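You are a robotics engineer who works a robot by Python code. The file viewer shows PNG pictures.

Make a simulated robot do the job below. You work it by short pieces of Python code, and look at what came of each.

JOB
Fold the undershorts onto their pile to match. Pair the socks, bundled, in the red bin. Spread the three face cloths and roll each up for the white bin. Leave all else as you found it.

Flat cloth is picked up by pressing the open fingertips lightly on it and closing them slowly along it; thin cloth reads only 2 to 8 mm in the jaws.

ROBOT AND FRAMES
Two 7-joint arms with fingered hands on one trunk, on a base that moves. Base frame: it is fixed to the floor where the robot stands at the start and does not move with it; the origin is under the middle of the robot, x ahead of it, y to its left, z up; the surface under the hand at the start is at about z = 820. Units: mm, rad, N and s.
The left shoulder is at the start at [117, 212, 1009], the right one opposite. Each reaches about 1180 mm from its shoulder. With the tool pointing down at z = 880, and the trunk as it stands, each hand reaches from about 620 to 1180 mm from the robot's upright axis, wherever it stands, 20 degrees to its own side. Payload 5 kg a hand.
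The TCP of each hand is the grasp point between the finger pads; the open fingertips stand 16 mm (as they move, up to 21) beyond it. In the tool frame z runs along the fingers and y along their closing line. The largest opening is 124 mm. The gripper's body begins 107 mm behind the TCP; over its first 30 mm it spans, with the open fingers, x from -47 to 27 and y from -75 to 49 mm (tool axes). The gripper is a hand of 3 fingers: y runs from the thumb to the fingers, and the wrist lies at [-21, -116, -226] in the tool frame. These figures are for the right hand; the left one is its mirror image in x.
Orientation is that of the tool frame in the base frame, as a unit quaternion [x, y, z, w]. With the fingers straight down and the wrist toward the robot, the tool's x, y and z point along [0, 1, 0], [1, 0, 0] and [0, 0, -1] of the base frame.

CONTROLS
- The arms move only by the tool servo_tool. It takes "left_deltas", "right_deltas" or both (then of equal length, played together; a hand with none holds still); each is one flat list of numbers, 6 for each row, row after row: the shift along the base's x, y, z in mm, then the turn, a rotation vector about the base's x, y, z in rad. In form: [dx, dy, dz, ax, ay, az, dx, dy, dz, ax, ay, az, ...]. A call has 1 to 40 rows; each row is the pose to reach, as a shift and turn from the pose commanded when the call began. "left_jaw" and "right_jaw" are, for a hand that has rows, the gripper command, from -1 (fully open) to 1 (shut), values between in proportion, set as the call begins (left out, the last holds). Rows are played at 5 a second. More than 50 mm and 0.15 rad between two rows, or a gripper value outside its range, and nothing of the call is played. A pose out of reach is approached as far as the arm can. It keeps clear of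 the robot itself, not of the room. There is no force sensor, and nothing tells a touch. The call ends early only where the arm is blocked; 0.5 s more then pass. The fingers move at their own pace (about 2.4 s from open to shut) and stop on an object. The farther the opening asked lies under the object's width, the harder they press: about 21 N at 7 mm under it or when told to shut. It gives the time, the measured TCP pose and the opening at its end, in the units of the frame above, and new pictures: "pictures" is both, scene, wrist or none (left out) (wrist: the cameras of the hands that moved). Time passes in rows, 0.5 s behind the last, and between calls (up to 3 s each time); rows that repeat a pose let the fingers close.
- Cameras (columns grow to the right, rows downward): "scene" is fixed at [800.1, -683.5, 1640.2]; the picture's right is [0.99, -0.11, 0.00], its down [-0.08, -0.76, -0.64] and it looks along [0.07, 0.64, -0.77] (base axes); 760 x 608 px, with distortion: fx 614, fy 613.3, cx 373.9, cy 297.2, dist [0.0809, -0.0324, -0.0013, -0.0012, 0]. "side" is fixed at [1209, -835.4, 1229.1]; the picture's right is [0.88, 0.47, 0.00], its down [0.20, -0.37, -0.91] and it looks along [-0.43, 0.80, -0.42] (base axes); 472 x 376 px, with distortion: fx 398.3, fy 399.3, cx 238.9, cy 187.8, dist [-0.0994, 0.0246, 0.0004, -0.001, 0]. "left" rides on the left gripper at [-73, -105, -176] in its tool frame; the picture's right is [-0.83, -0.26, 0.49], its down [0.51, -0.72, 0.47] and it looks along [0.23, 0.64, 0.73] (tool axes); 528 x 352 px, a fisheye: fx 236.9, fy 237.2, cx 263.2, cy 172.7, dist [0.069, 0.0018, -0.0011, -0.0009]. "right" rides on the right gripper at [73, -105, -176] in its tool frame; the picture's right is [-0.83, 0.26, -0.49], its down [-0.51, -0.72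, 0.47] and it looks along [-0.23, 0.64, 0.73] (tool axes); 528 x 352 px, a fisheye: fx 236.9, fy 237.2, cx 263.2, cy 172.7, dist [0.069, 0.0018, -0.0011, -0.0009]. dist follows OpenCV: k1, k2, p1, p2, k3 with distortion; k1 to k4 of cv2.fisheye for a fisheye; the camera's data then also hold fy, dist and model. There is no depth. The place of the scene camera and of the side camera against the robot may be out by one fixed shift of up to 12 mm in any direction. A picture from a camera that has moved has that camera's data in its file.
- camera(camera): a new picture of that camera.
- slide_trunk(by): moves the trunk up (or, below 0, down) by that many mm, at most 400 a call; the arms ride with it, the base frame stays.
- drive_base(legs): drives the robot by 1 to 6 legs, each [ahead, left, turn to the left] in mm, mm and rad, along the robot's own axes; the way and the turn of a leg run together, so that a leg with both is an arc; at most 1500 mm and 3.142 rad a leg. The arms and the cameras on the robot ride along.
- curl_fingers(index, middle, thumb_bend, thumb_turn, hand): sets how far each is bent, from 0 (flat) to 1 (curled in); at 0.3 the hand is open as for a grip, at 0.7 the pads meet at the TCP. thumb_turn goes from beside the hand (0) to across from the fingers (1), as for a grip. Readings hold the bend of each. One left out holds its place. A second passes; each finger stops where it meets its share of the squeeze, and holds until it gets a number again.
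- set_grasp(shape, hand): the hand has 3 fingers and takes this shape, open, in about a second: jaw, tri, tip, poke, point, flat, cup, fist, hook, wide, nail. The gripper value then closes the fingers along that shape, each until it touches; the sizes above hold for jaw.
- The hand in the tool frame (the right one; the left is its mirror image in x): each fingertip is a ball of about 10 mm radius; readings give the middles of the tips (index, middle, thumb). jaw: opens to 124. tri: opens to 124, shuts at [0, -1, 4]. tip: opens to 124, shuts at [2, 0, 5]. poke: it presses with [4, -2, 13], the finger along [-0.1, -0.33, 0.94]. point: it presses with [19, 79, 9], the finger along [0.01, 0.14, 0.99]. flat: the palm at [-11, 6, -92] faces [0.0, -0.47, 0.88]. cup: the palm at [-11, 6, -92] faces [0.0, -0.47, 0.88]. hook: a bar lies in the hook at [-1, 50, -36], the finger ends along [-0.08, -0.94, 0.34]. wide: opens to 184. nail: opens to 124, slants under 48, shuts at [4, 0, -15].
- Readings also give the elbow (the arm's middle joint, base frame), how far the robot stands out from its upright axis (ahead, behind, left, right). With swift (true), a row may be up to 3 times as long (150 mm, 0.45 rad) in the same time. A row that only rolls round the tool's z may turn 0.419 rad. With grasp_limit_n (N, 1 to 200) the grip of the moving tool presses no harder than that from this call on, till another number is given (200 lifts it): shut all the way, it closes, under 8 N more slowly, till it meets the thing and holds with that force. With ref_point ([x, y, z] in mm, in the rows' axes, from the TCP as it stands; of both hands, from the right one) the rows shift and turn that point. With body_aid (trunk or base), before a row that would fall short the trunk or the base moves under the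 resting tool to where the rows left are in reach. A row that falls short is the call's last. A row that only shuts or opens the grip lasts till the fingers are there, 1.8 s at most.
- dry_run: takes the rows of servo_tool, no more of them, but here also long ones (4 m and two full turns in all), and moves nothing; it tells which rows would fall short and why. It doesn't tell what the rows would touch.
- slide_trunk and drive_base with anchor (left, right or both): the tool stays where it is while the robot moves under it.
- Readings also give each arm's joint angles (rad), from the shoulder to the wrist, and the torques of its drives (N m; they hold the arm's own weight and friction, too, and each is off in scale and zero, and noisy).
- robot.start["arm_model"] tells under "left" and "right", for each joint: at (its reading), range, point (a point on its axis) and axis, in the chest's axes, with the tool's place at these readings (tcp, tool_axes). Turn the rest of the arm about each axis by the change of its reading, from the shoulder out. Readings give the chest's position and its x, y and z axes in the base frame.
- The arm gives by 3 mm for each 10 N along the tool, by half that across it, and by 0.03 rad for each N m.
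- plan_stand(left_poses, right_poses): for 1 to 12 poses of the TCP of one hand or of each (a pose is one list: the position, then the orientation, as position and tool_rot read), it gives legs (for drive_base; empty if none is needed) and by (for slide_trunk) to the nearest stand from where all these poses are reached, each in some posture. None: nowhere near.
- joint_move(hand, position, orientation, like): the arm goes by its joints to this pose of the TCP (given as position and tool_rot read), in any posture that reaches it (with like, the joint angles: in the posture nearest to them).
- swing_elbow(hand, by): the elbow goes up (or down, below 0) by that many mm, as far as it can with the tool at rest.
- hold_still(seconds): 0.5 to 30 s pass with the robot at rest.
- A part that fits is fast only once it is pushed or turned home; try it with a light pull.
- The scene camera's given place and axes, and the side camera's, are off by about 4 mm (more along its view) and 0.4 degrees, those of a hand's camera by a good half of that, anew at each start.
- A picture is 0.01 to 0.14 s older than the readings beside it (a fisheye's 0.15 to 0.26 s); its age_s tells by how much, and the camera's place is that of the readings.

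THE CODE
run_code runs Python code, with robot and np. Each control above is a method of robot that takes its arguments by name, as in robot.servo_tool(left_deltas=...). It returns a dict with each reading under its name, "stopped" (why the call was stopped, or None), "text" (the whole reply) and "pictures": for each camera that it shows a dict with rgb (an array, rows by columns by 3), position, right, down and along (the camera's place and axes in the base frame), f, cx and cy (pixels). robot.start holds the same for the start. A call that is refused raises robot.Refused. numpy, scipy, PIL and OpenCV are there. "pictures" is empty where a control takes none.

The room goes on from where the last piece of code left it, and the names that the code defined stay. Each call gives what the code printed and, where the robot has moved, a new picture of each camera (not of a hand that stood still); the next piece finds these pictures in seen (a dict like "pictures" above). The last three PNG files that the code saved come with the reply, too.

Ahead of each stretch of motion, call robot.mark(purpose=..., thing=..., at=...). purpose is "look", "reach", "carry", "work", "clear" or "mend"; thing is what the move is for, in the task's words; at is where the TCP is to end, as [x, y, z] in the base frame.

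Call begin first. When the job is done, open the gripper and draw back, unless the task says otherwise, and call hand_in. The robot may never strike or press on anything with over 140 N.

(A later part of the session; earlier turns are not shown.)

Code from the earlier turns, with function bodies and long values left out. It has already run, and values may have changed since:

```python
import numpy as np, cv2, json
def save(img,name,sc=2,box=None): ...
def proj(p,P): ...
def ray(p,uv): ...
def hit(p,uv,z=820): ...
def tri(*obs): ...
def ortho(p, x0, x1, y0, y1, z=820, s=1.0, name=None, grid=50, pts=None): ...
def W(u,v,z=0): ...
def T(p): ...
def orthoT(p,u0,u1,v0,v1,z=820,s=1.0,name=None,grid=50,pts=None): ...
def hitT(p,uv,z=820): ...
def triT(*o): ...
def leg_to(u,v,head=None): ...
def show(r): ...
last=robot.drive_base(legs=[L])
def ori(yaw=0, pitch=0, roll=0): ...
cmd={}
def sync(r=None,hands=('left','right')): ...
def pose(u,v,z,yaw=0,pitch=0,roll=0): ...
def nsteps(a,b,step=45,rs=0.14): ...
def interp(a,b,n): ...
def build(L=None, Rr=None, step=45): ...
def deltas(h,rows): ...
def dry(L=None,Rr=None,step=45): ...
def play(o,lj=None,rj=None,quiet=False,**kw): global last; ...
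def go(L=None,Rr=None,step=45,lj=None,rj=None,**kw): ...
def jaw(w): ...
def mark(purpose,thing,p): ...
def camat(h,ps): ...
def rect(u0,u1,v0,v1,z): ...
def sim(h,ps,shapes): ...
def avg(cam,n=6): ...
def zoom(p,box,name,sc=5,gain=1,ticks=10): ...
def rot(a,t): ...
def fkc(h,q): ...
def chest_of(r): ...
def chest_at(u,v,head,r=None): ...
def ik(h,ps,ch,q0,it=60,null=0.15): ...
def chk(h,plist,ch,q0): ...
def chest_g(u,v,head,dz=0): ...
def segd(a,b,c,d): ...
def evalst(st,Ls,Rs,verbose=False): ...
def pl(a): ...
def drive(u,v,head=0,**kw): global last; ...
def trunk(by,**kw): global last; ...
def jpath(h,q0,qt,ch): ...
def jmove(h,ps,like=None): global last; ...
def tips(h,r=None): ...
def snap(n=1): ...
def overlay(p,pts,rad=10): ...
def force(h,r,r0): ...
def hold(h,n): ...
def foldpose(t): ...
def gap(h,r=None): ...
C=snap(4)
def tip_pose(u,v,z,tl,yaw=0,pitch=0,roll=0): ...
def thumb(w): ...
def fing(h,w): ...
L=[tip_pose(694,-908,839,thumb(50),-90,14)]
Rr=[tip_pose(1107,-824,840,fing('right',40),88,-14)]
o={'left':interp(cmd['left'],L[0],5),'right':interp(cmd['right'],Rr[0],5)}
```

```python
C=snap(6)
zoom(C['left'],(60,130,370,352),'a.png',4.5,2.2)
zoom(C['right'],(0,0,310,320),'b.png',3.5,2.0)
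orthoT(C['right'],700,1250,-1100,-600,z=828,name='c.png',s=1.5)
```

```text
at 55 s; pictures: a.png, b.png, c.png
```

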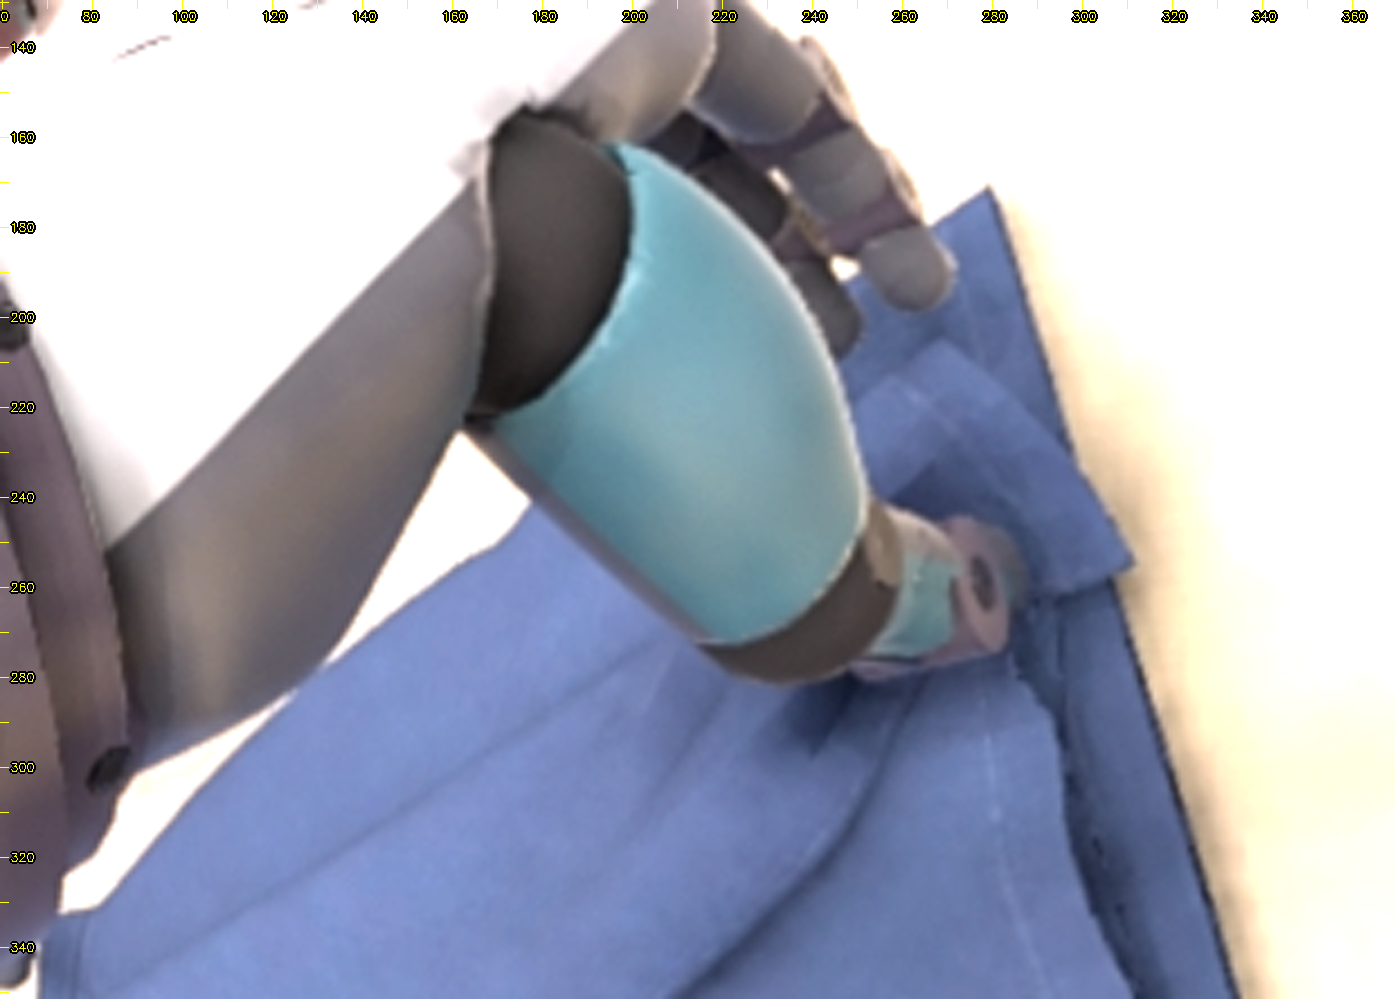

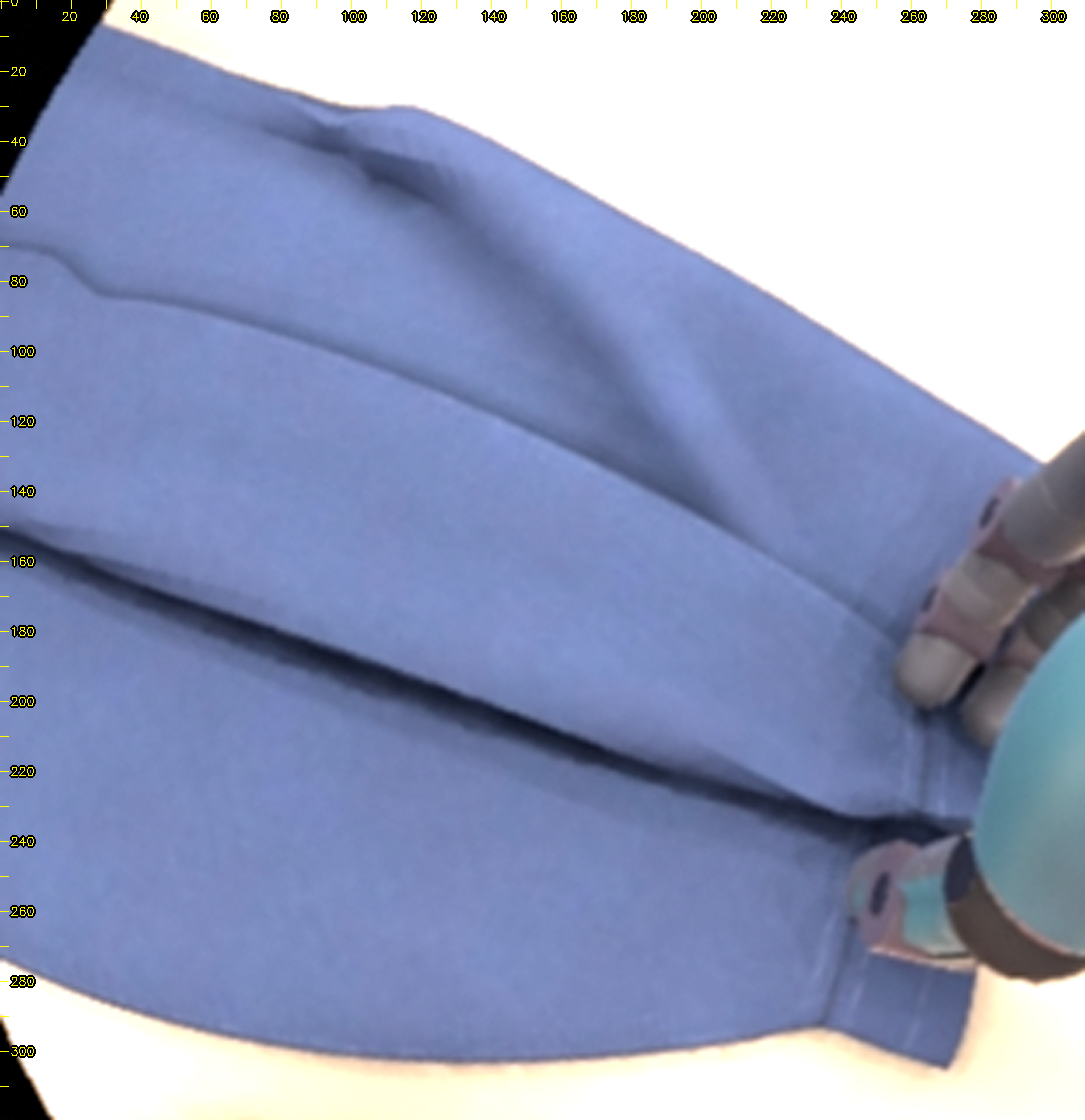

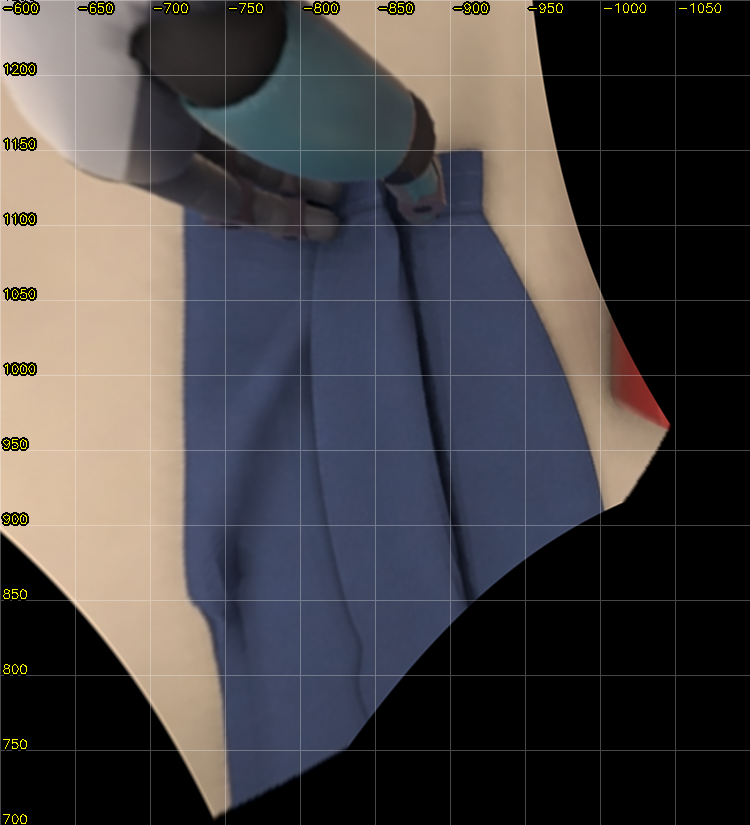

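```python
L=[tip_pose(694,-914,837,thumb(50),-90,14),tip_pose(692,-1020,835.5,thumb(50),-90,14)]
Rr=[tip_pose(1109,-826,837.5,fing('right',44),88,-14),tip_pose(1109,-903,836,fing('right',44),88,-16)]
go(L,Rr,14)
print([T(t).round(1) for t in tips('left')],[T(t).round(1) for t in tips('right')])
C=snap(4)
zoom(C['left'],(60,130,370,352),'a.png',4.5,2.2)
zoom(C['right'],(0,0,310,320),'b.png',3.5,2.0)
orthoT(C['right'],700,1250,-1100,-600,z=828,name='c.png',s=1.5)
```

```text
t 57.2 stop None base [ 222. -947.] 0.389
  left [  692.2 -1055.    850.6] w 49.3 j [1.611, 0.232, -1.274, 2.098, 1.377, -1.098, -0.265] elb [ 577. -496.  888.]
  right [1103.2 -931.4  852.2] w 39.6 j [1.979, 0.867, -1.344, 1.408, 1.655, -1.34, -0.651] elb [  825. -1307.  1078.]
  err {'left': 2.5, 'right': 2.9}
[array([  684.4, -1089.2,   854.2]), array([  708.1, -1090. ,   854.1]), array([  692.4, -1020.2,   838.6])] [array([1095.5, -904.8,  839. ]), array([1118.7, -904.5,  838.7]), array([1101.9, -962.4,  856.2])]
at 57 s; pictures: scene, right, left, side, a.png, b.png, c.png
```

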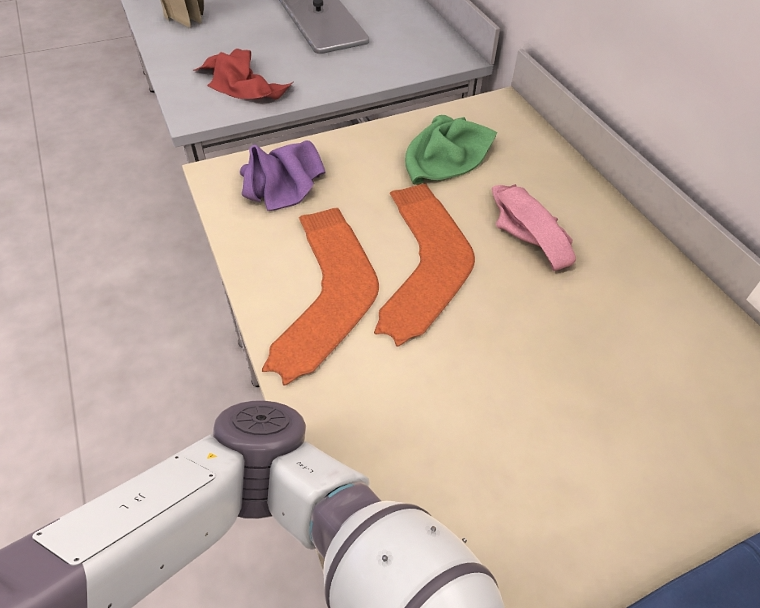

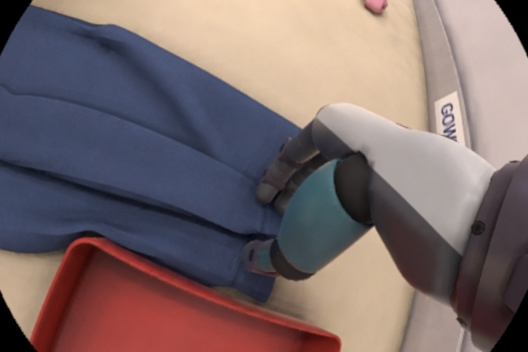

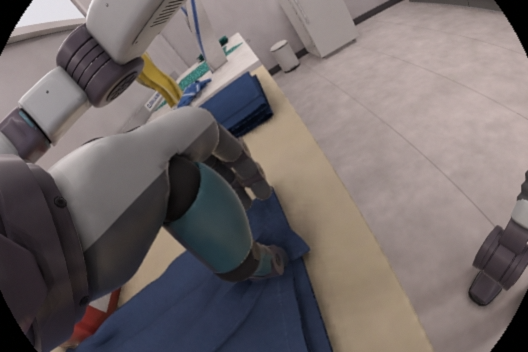

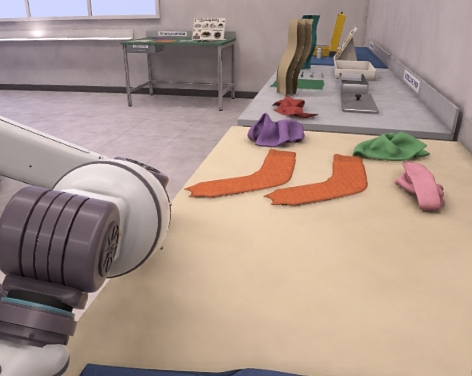

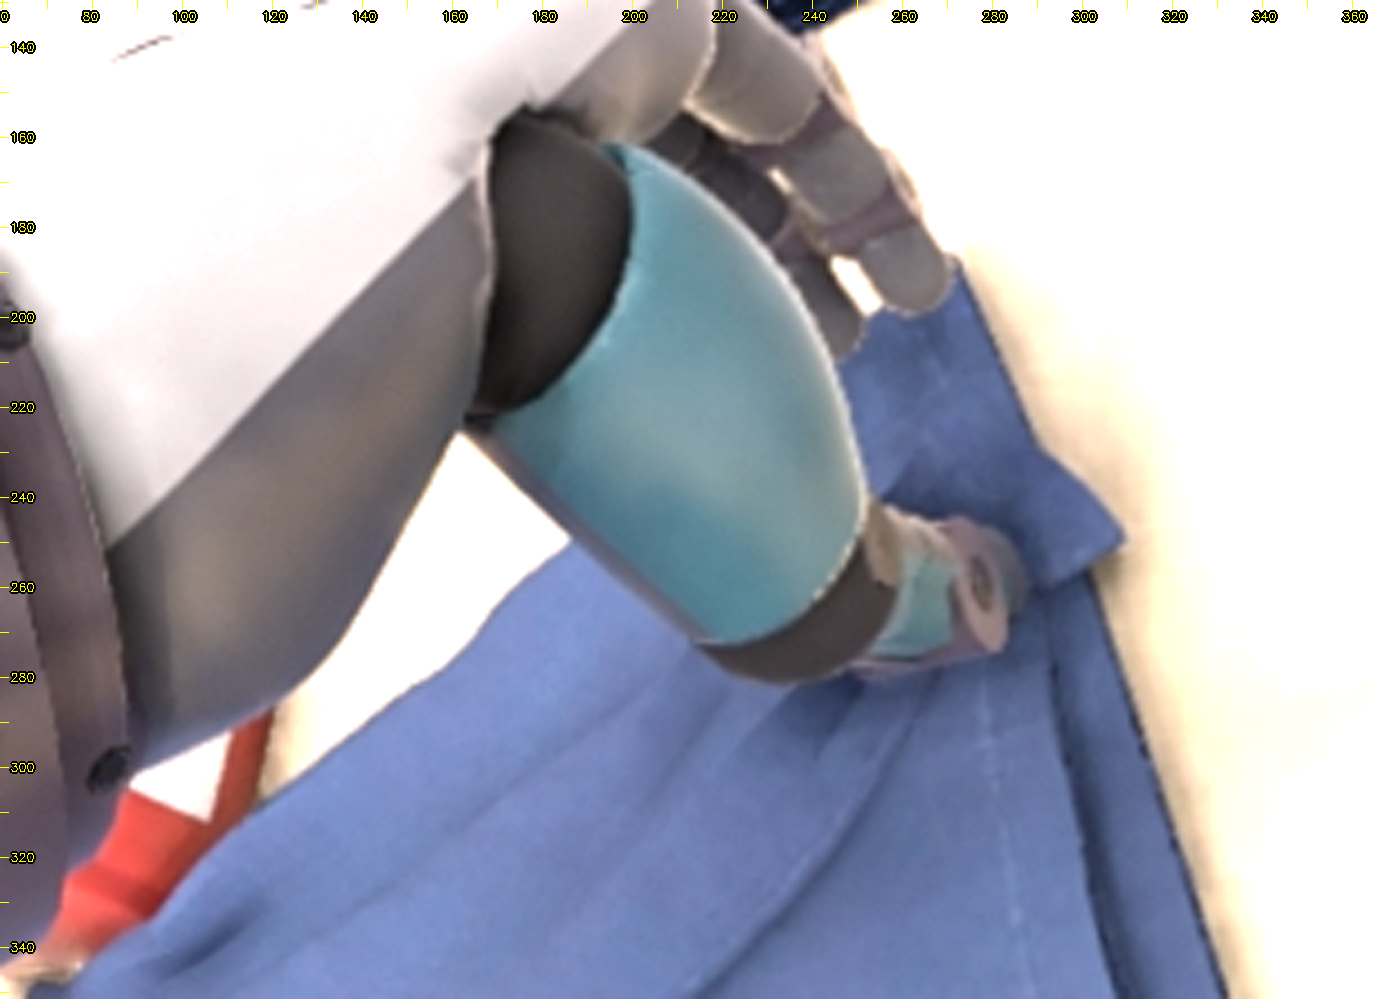

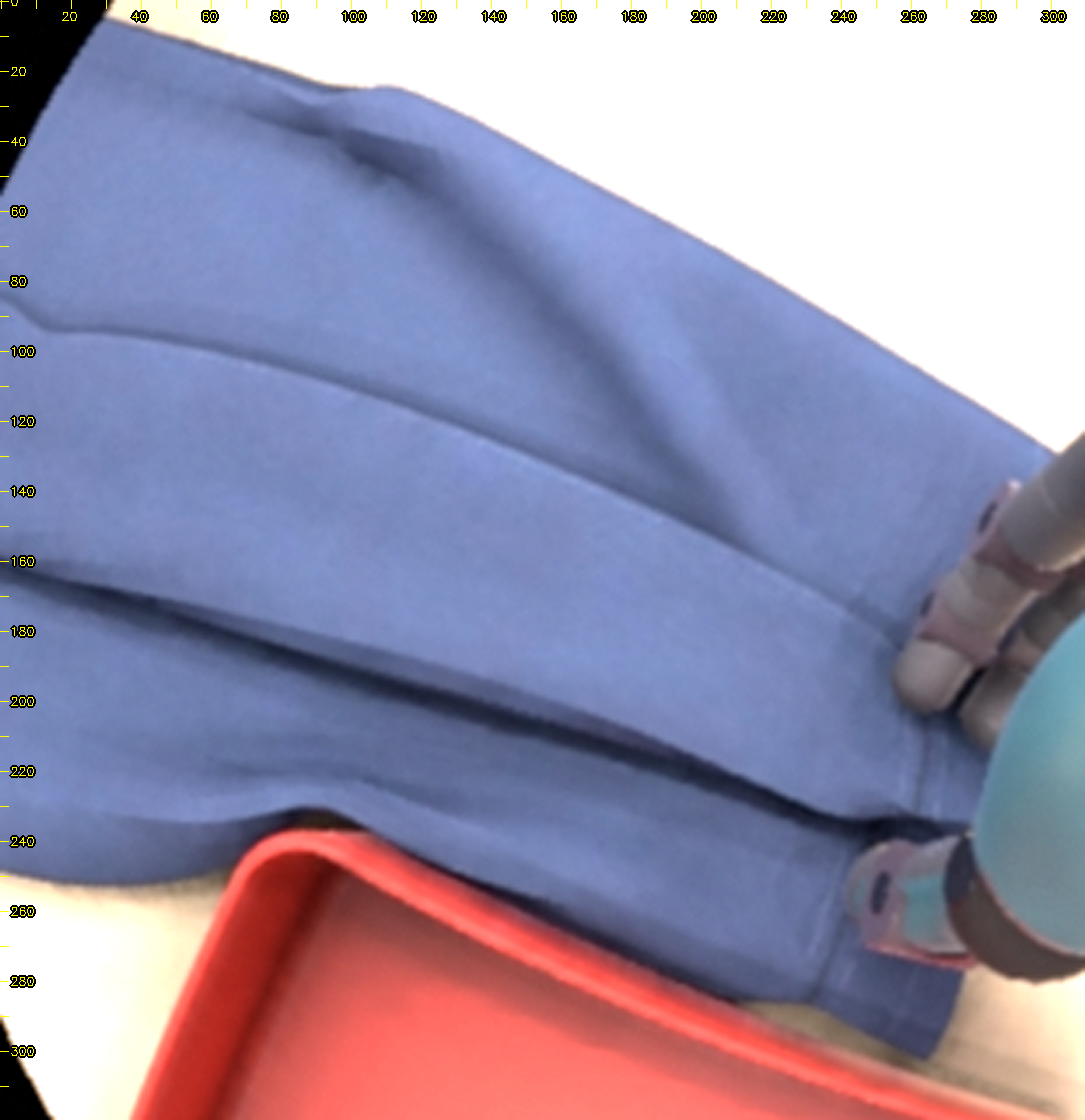

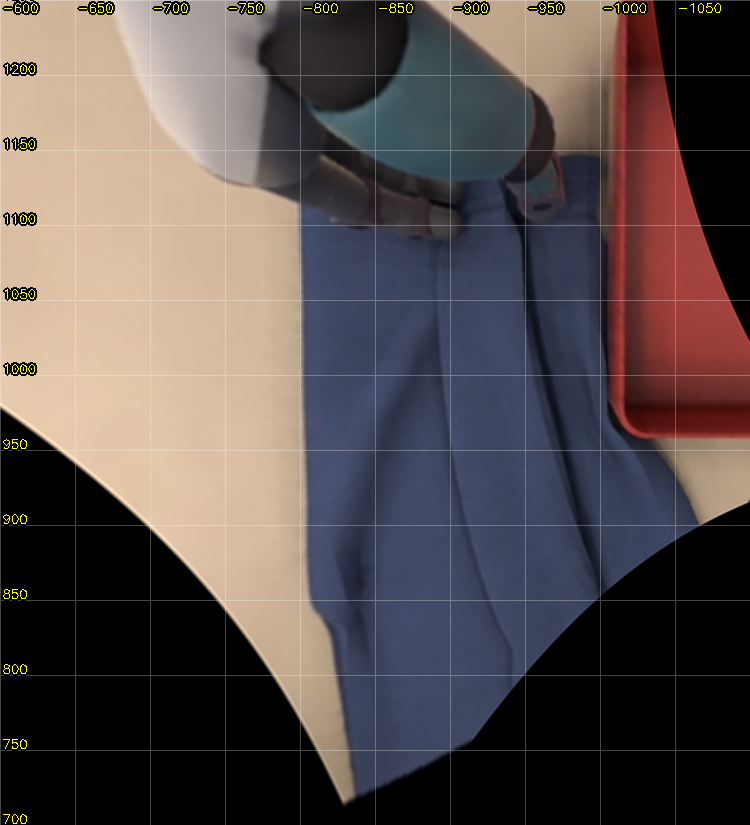

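```python
mark('mend','undershorts',pose(695,-890,850))
L=[tip_pose(697,-860,836.5,thumb(50),-90,12)]
Rr=[tip_pose(1112,-770,837,fing('right',44),88,-14)]
go(L,Rr,20)
print([T(t).round(1) for t in tips('left')],[T(t).round(1) for t in tips('right')])
C=snap(4)
orthoT(C['left'],600,1250,-1100,-550,z=828,name='a.png',s=1.5)
orthoT(C['right'],600,1250,-1100,-550,z=828,name='b.png',s=1.5)
```

```text
t 60.2 stop None base [ 222. -947.] 0.389
  left [ 695.7 -894.5  848. ] w 49.8 j [1.593, 0.538, -1.155, 2.162, 1.607, -1.15, -0.517] elb [ 487. -381.  909.]
  right [1107.  -800.9  851.2] w 40.4 j [2.009, 0.649, -1.37, 1.272, 1.63, -1.3, -0.572] elb [  856. -1208.  1075.]
  err {'left': 1.4, 'right': 1.7}
[array([ 687.8, -928.8,  850.6]), array([ 711.5, -929.6,  850.6]), array([ 696.8, -859.6,  836.9])] [array([1099.2, -773.2,  839.1]), array([1123.8, -773.7,  839.7]), array([1105.7, -832. ,  854.2])]
at 60 s; pictures: scene, right, left, side, a.png, b.png
```

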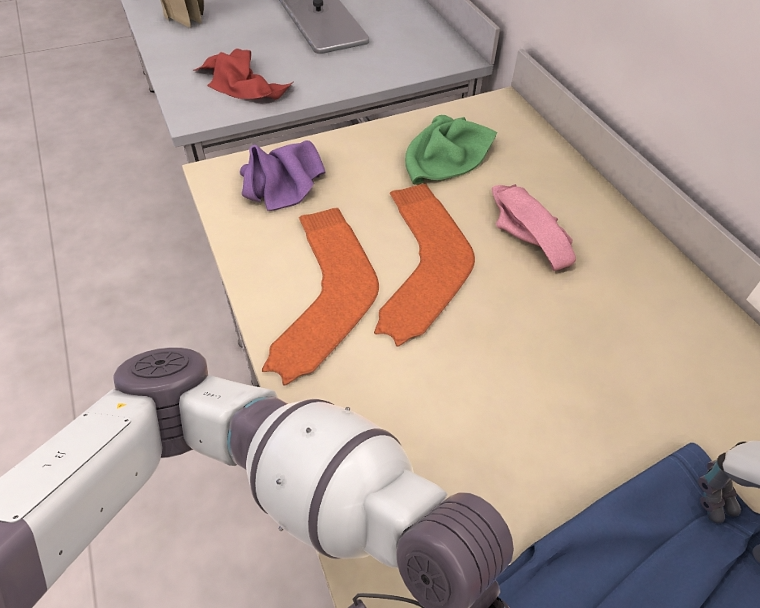

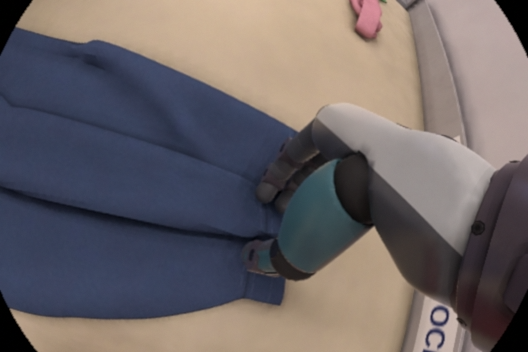

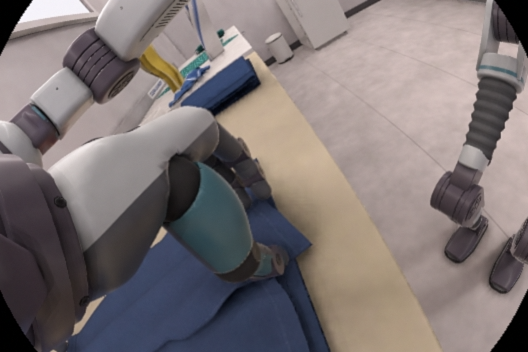

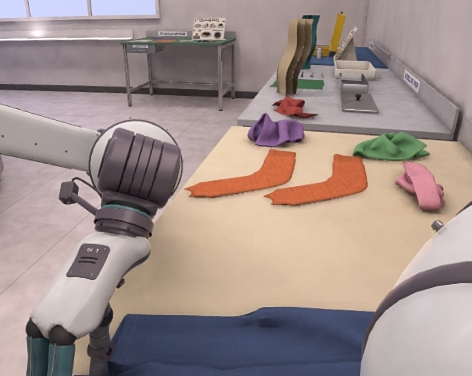

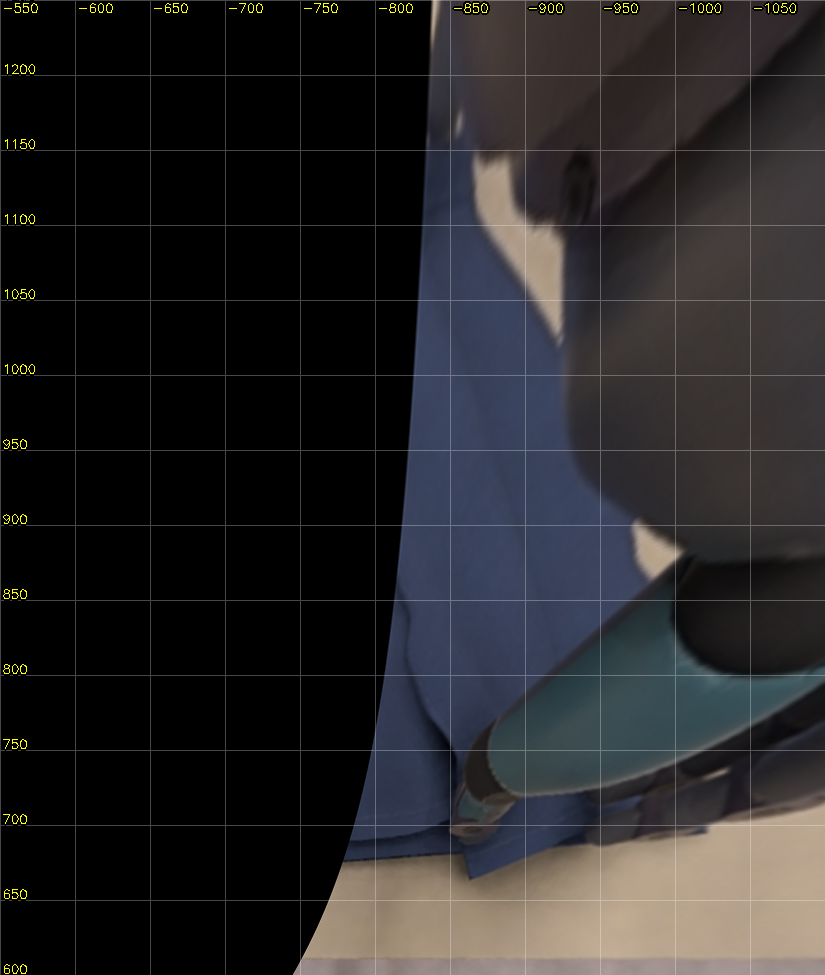

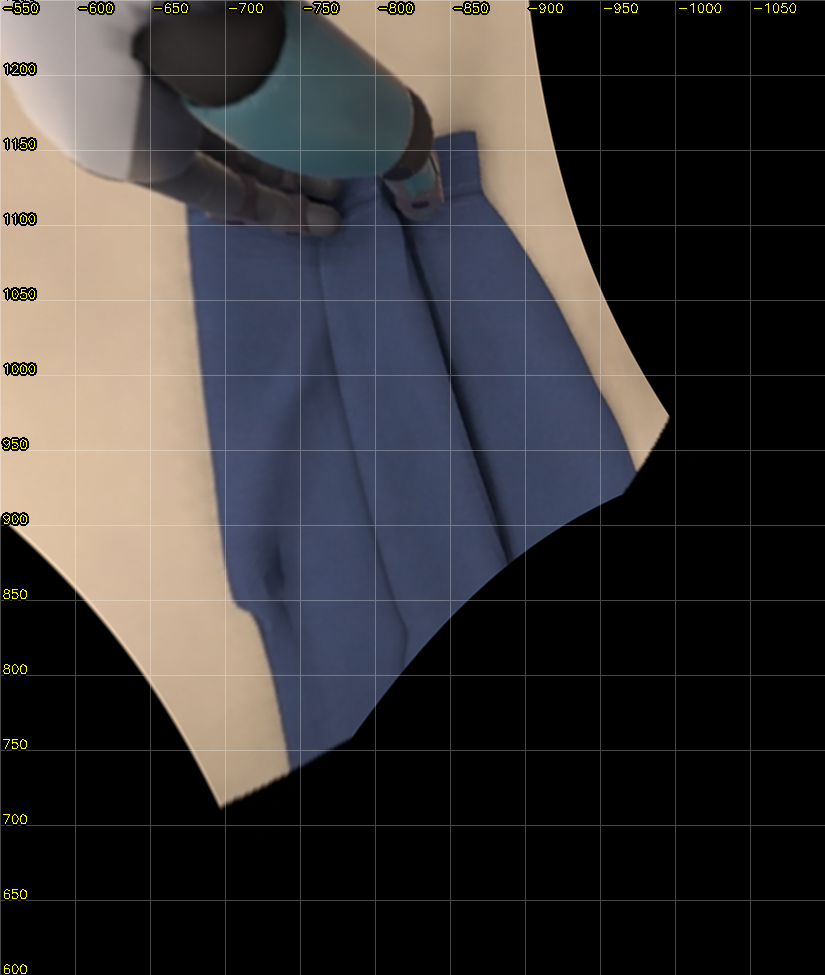

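```python
L=[pose(700,-880,900,-85,10),pose(800,-660,960,-25,0,-10)]
Rr=[pose(1100,-810,905,85,-12),pose(900,-900,960,20,0,10)]
o=build(L,Rr,[25,45]); print(robot.dry_run(**{h+'_deltas':deltas(h,w) for h,w in o.items()})['text'])
mark('reach','undershorts',pose(880,-800,845))
play(o,jaw(100),-1)
C=snap(4)
orthoT(C['left'],600,1250,-1100,-550,z=828,name='a.png',s=1.5)
orthoT(C['right'],600,1250,-1100,-550,z=828,name='b.png',s=1.5)
```

```text
every row is in reach
left fingertips at the last pose, as now bent (base frame): [[987.0, -420.0, 956.0], [990.0, -397.0, 952.0], [919.0, -402.0, 956.0]]
right fingertips at the last pose, as now bent (base frame): [[1137.0, -582.0, 957.0], [1151.0, -602.0, 952.0], [1093.0, -625.0, 956.0]]
t 63.5 stop None base [ 222. -947.] 0.389
  left [ 800.4 -661.8  959.5] w 102.2 j [1.798, 0.841, -1.016, 2.101, 1.41, -1.267, 0.417] elb [ 400. -288. 1025.]
  right [ 900.3 -900.5  959.6] w 115.6 j [2.046, 1.175, -1.311, 2.297, 1.1, -1.314, 1.244] elb [  749. -1428.  1113.]
  err {'left': 1.9, 'right': 0.7}
at 65 s; pictures: scene, right, left, side, a.png, b.png
```

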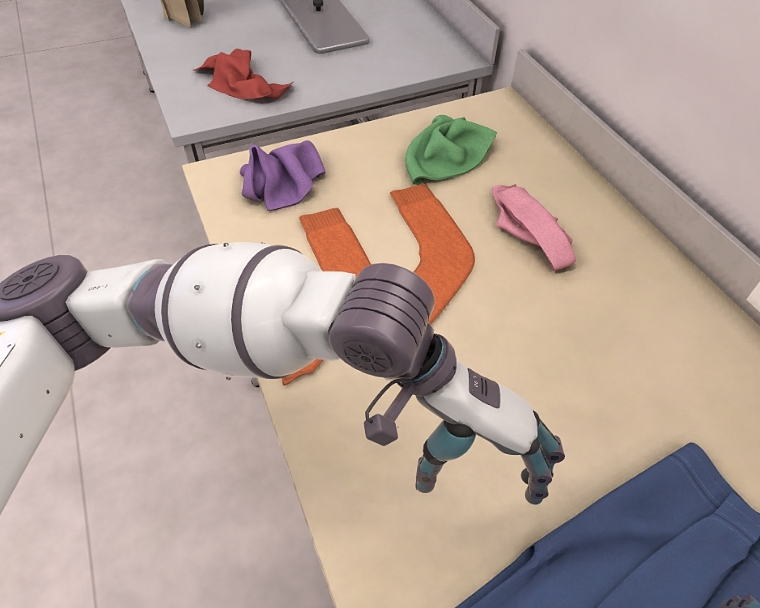

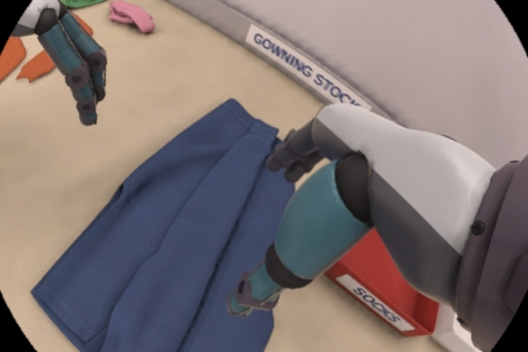

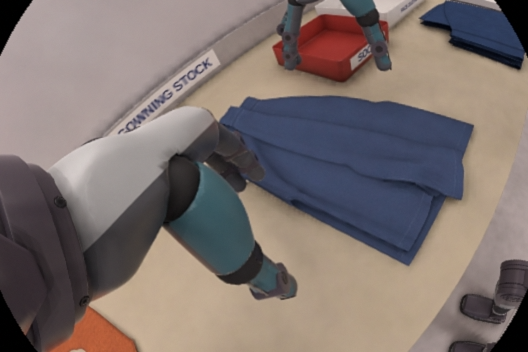

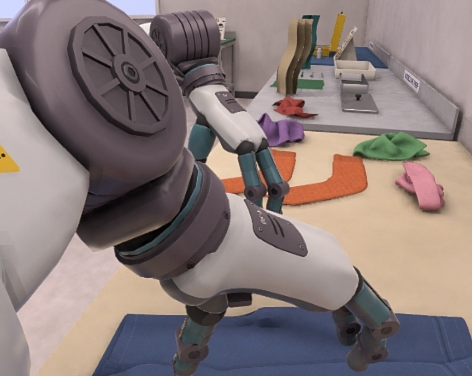

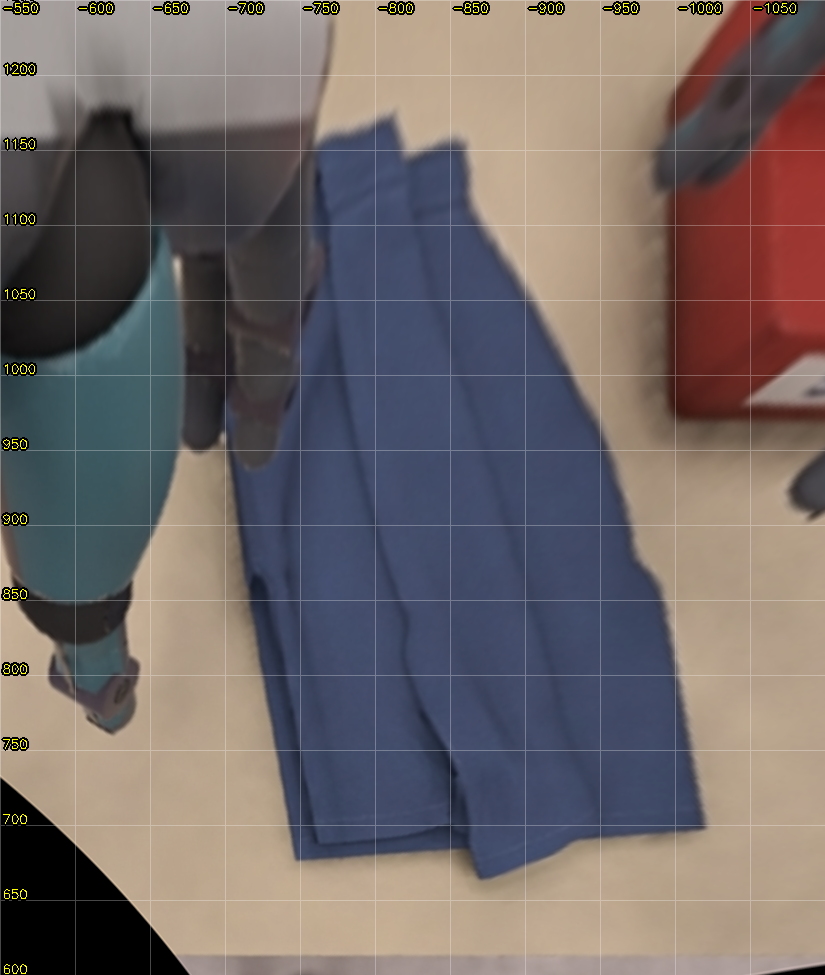

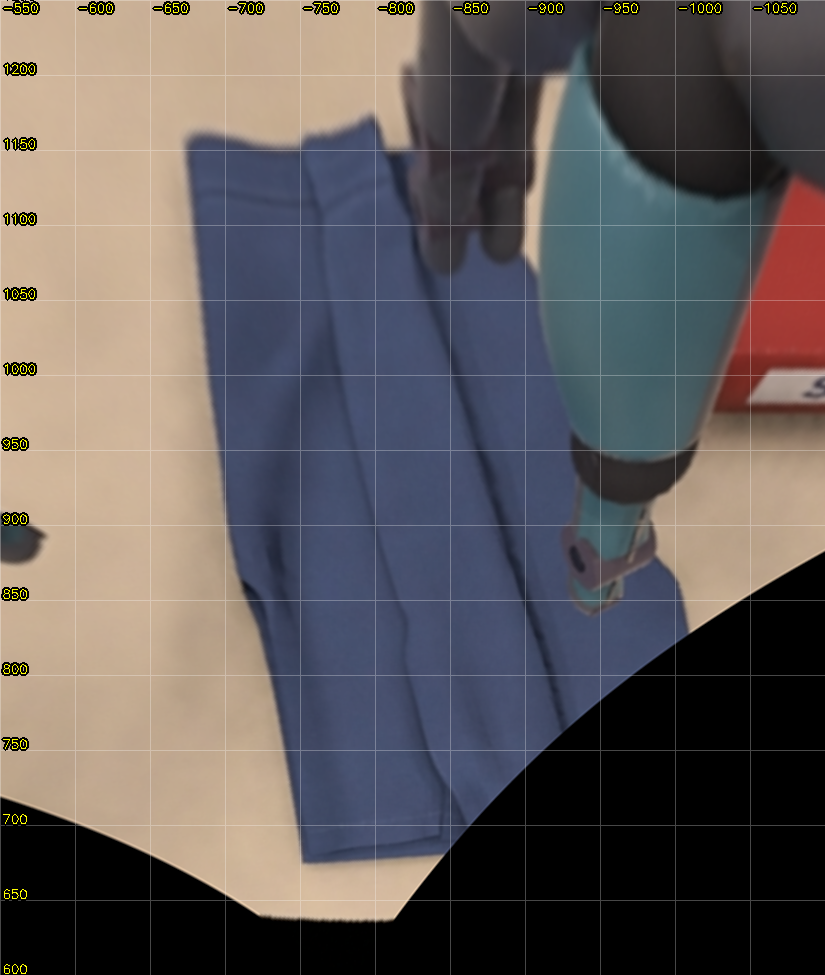

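```python
def grasp(shape,h):
    global last
    last=robot.set_grasp(shape=shape,hand=h); print(last[h+'_fingertips'],last[h+'_grip_width'])
grasp('wide','right')
def two_tip(h,tl,pth,pf,roll,fi=None):
    # pose that puts thumb tip centre at pth, and lowest finger tip toward pf (table frame u,v,z)
    from scipy.optimize import least_squares
    tl=np.array(tl,float); fi=1 if fi is None else fi
    d=np.array(pf,float)-np.array(pth,float); d/=np.linalg.norm(d); e=tl[fi]-tl[2]; e=e/np.linalg.norm(e)
    y0=np.degrees(np.arctan2(d[1],d[0]))
    s=least_squares(lambda x:T(ori(x[0],x[1],roll).apply(e))-d,[y0,0]).x
    r=ori(s[0],s[1],roll); mid=(np.array(pth,float)+np.array(pf,float))/2
    return (W(*mid)-r.apply((tl[fi]+tl[2])/2),r)
TLr=last['right_fingertips']; TLl=last['left_fingertips']; print(TLl)
pinL=two_tip('left',TLl,(825,-745,833.5),(950,-718,833.5),-33)
drR=two_tip('right',TLr,(800,-838,837),(1000,-787,837),18)
def up(p,dz,du=0,dv=0): return (p[0]+W(du,dv,dz),p[1])
for h,p,tl in(('left',pinL,TLl),('right',drR,TLr)): print([T(p[0]+p[1].apply(t)).round(1) for t in tl])
o=build([up(pinL,30),pinL,pinL],[up(drR,30),drR,up(drR,0,35,-140)],[40,10,20]); print(robot.dry_run(**{h+'_deltas':deltas(h,w) for h,w in o.items()})['text'])
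```

```text
[[8.9, 99.1, -16.9], [-16.1, 99.4, -15.1], [-0.2, -102.4, -16.4]] 174.9
[[-8.7, 58.9, 5.8], [16.3, 59.6, 4.8], [-0.2, -60.9, 3.9]]
[array([ 947.4, -740.2,  846.2]), array([ 946.9, -718.7,  833.5]), array([ 828.1, -744.3,  833.5])]
[array([ 990.2, -765.7,  846.4]), array([ 998.1, -787.5,  837. ]), array([ 801.9, -837.5,  837. ])]
every row is in reach
left fingertips at the last pose, as now bent (base frame): [[1119.0, -441.0, 847.0], [1112.0, -422.0, 833.0], [1005.0, -479.0, 833.0]]
right fingertips at the last pose, as now bent (base frame): [[1242.0, -577.0, 848.0], [1256.0, -596.0, 840.0], [1080.0, -701.0, 840.0]]
at 68 s; pictures: scene, right, side
```

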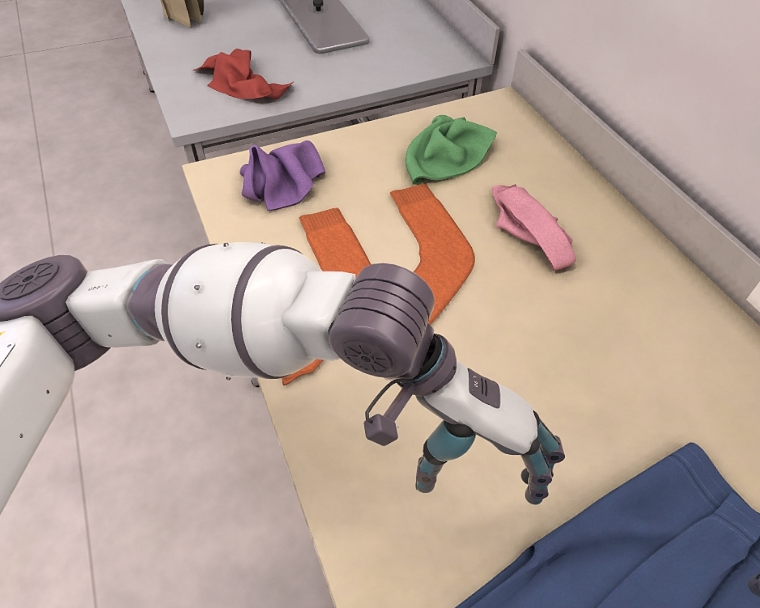

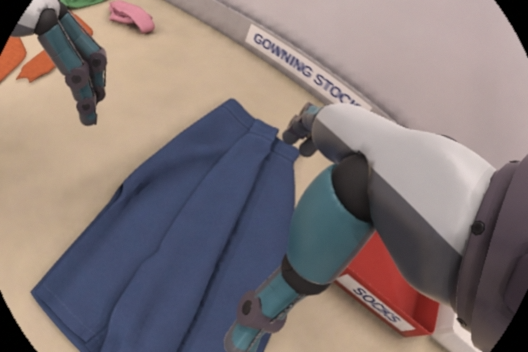

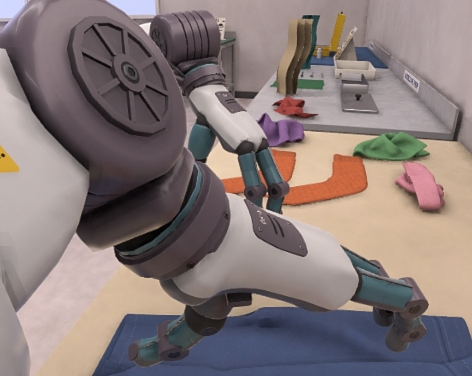

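```python
go([up(pinL,28)],[up(drR,28)],35)
TLr=last['right_fingertips']; TLl=last['left_fingertips']; print(TLr,TLl)
pinL=two_tip('left',TLl,(825,-745,833),(950,-718,833),-33)
drR=two_tip('right',TLr,(797,-840,837.3),(1003,-786,837.3),18)
ref=last
go([pinL],[drR],10)
print([T(t).round(1) for t in tips('left')],[T(t).round(1) for t in tips('right')],force('left',last,ref),force('right',last,ref))
```

```text
t 69.4 stop None base [ 222. -947.] 0.389
  left [ 888.3 -736.8  869.3] w 102.4 j [1.522, 0.7, -1.007, 2.054, 0.929, -1.014, 1.086] elb [ 416. -337.  917.]
  right [ 898.1 -800.2  851.4] w 183.7 j [1.845, 1.0, -1.388, 2.229, 0.78, -1.171, 1.489] elb [  786. -1367.  1044.]
  err {'left': 1.1, 'right': 1.3}
[[7.7, 100.8, -18.3], [-15.7, 101.4, -18.3], [0.6, -103.1, -19.8]] [[-8.7, 58.9, 5.8], [16.3, 59.6, 4.8], [-0.2, -60.9, 3.9]]
t 70.6 stop None base [ 222. -947.] 0.389
  left [ 889.1 -736.9  842.9] w 96.6 j [1.482, 0.7, -1.018, 2.042, 0.894, -0.977, 1.07] elb [ 409. -340.  902.]
  right [ 897.3 -800.2  820.9] w 183.7 j [1.792, 0.998, -1.398, 2.217, 0.723, -1.134, 1.491] elb [  784. -1366.  1030.]
  err {'left': 2.4, 'right': 0.7}
[array([ 943.2, -741.9,  845.7]), array([ 946.3, -720.7,  836.2]), array([ 833.8, -745.1,  835.1])] [array([ 991.5, -766.1,  843.6]), array([ 999.5, -786.9,  836.5]), array([ 801. , -839. ,  836.9])] [-0.3  0.6  5.4] [1.1 0.3 1. ]
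at 71 s; pictures: scene, right, left, side
```

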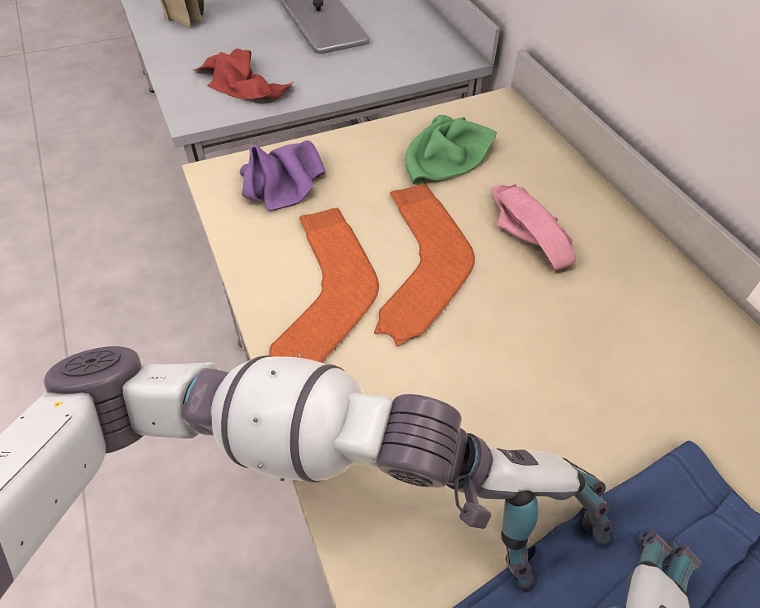

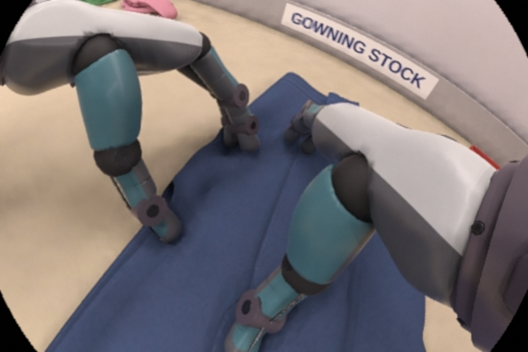

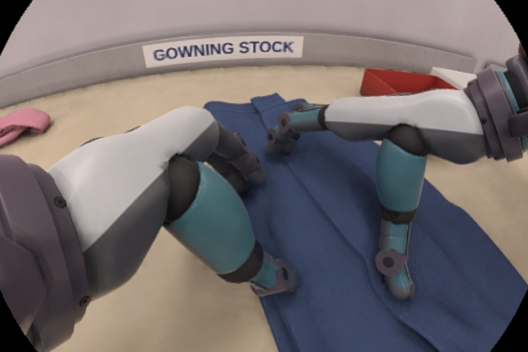

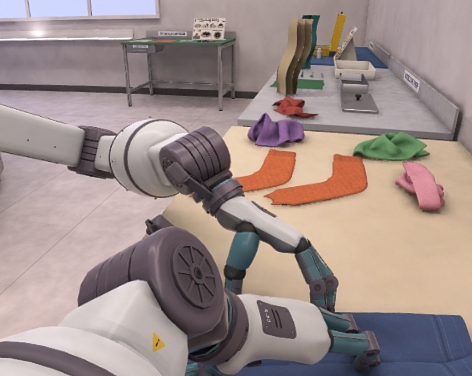

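```python
mark('work','undershorts',pose(937,-930,820))
dA=two_tip('right',TLr,(799,-846,834.8),(1005,-792,834.8),18)
dB=two_tip('right',TLr,(838,-980,834.3),(1040,-908,834.3),18)
pth=interp(cmd['right'],dA,1)+interp(dA,dB,10)
play({'right':pth[:6]})
print([T(t).round(1) for t in tips('right')],force('right',last,ref))
C=snap(3)
zoom(C['left'],(190,70,528,352),'a.png',4,2.0)
```

```text
t 72.5 stop None base [ 222. -947.] 0.389
  left [ 889.6 -736.7  843. ] w 96.0 j [1.482, 0.7, -1.016, 2.042, 0.892, -0.977, 1.07] elb [ 410. -340.  902.]
  right [ 917.6 -867.9  820.3] w 183.7 j [1.789, 1.157, -1.396, 2.215, 0.813, -0.991, 1.339] elb [  742. -1429.  1052.]
  err {'right': 1.9}
[array([1010.3, -829.9,  842.9]), array([1020.1, -850.4,  836.3]), array([ 823. , -910.5,  836.5])] [1.3 7.  4.2]
at 73 s; pictures: scene, right, side, a.png
```

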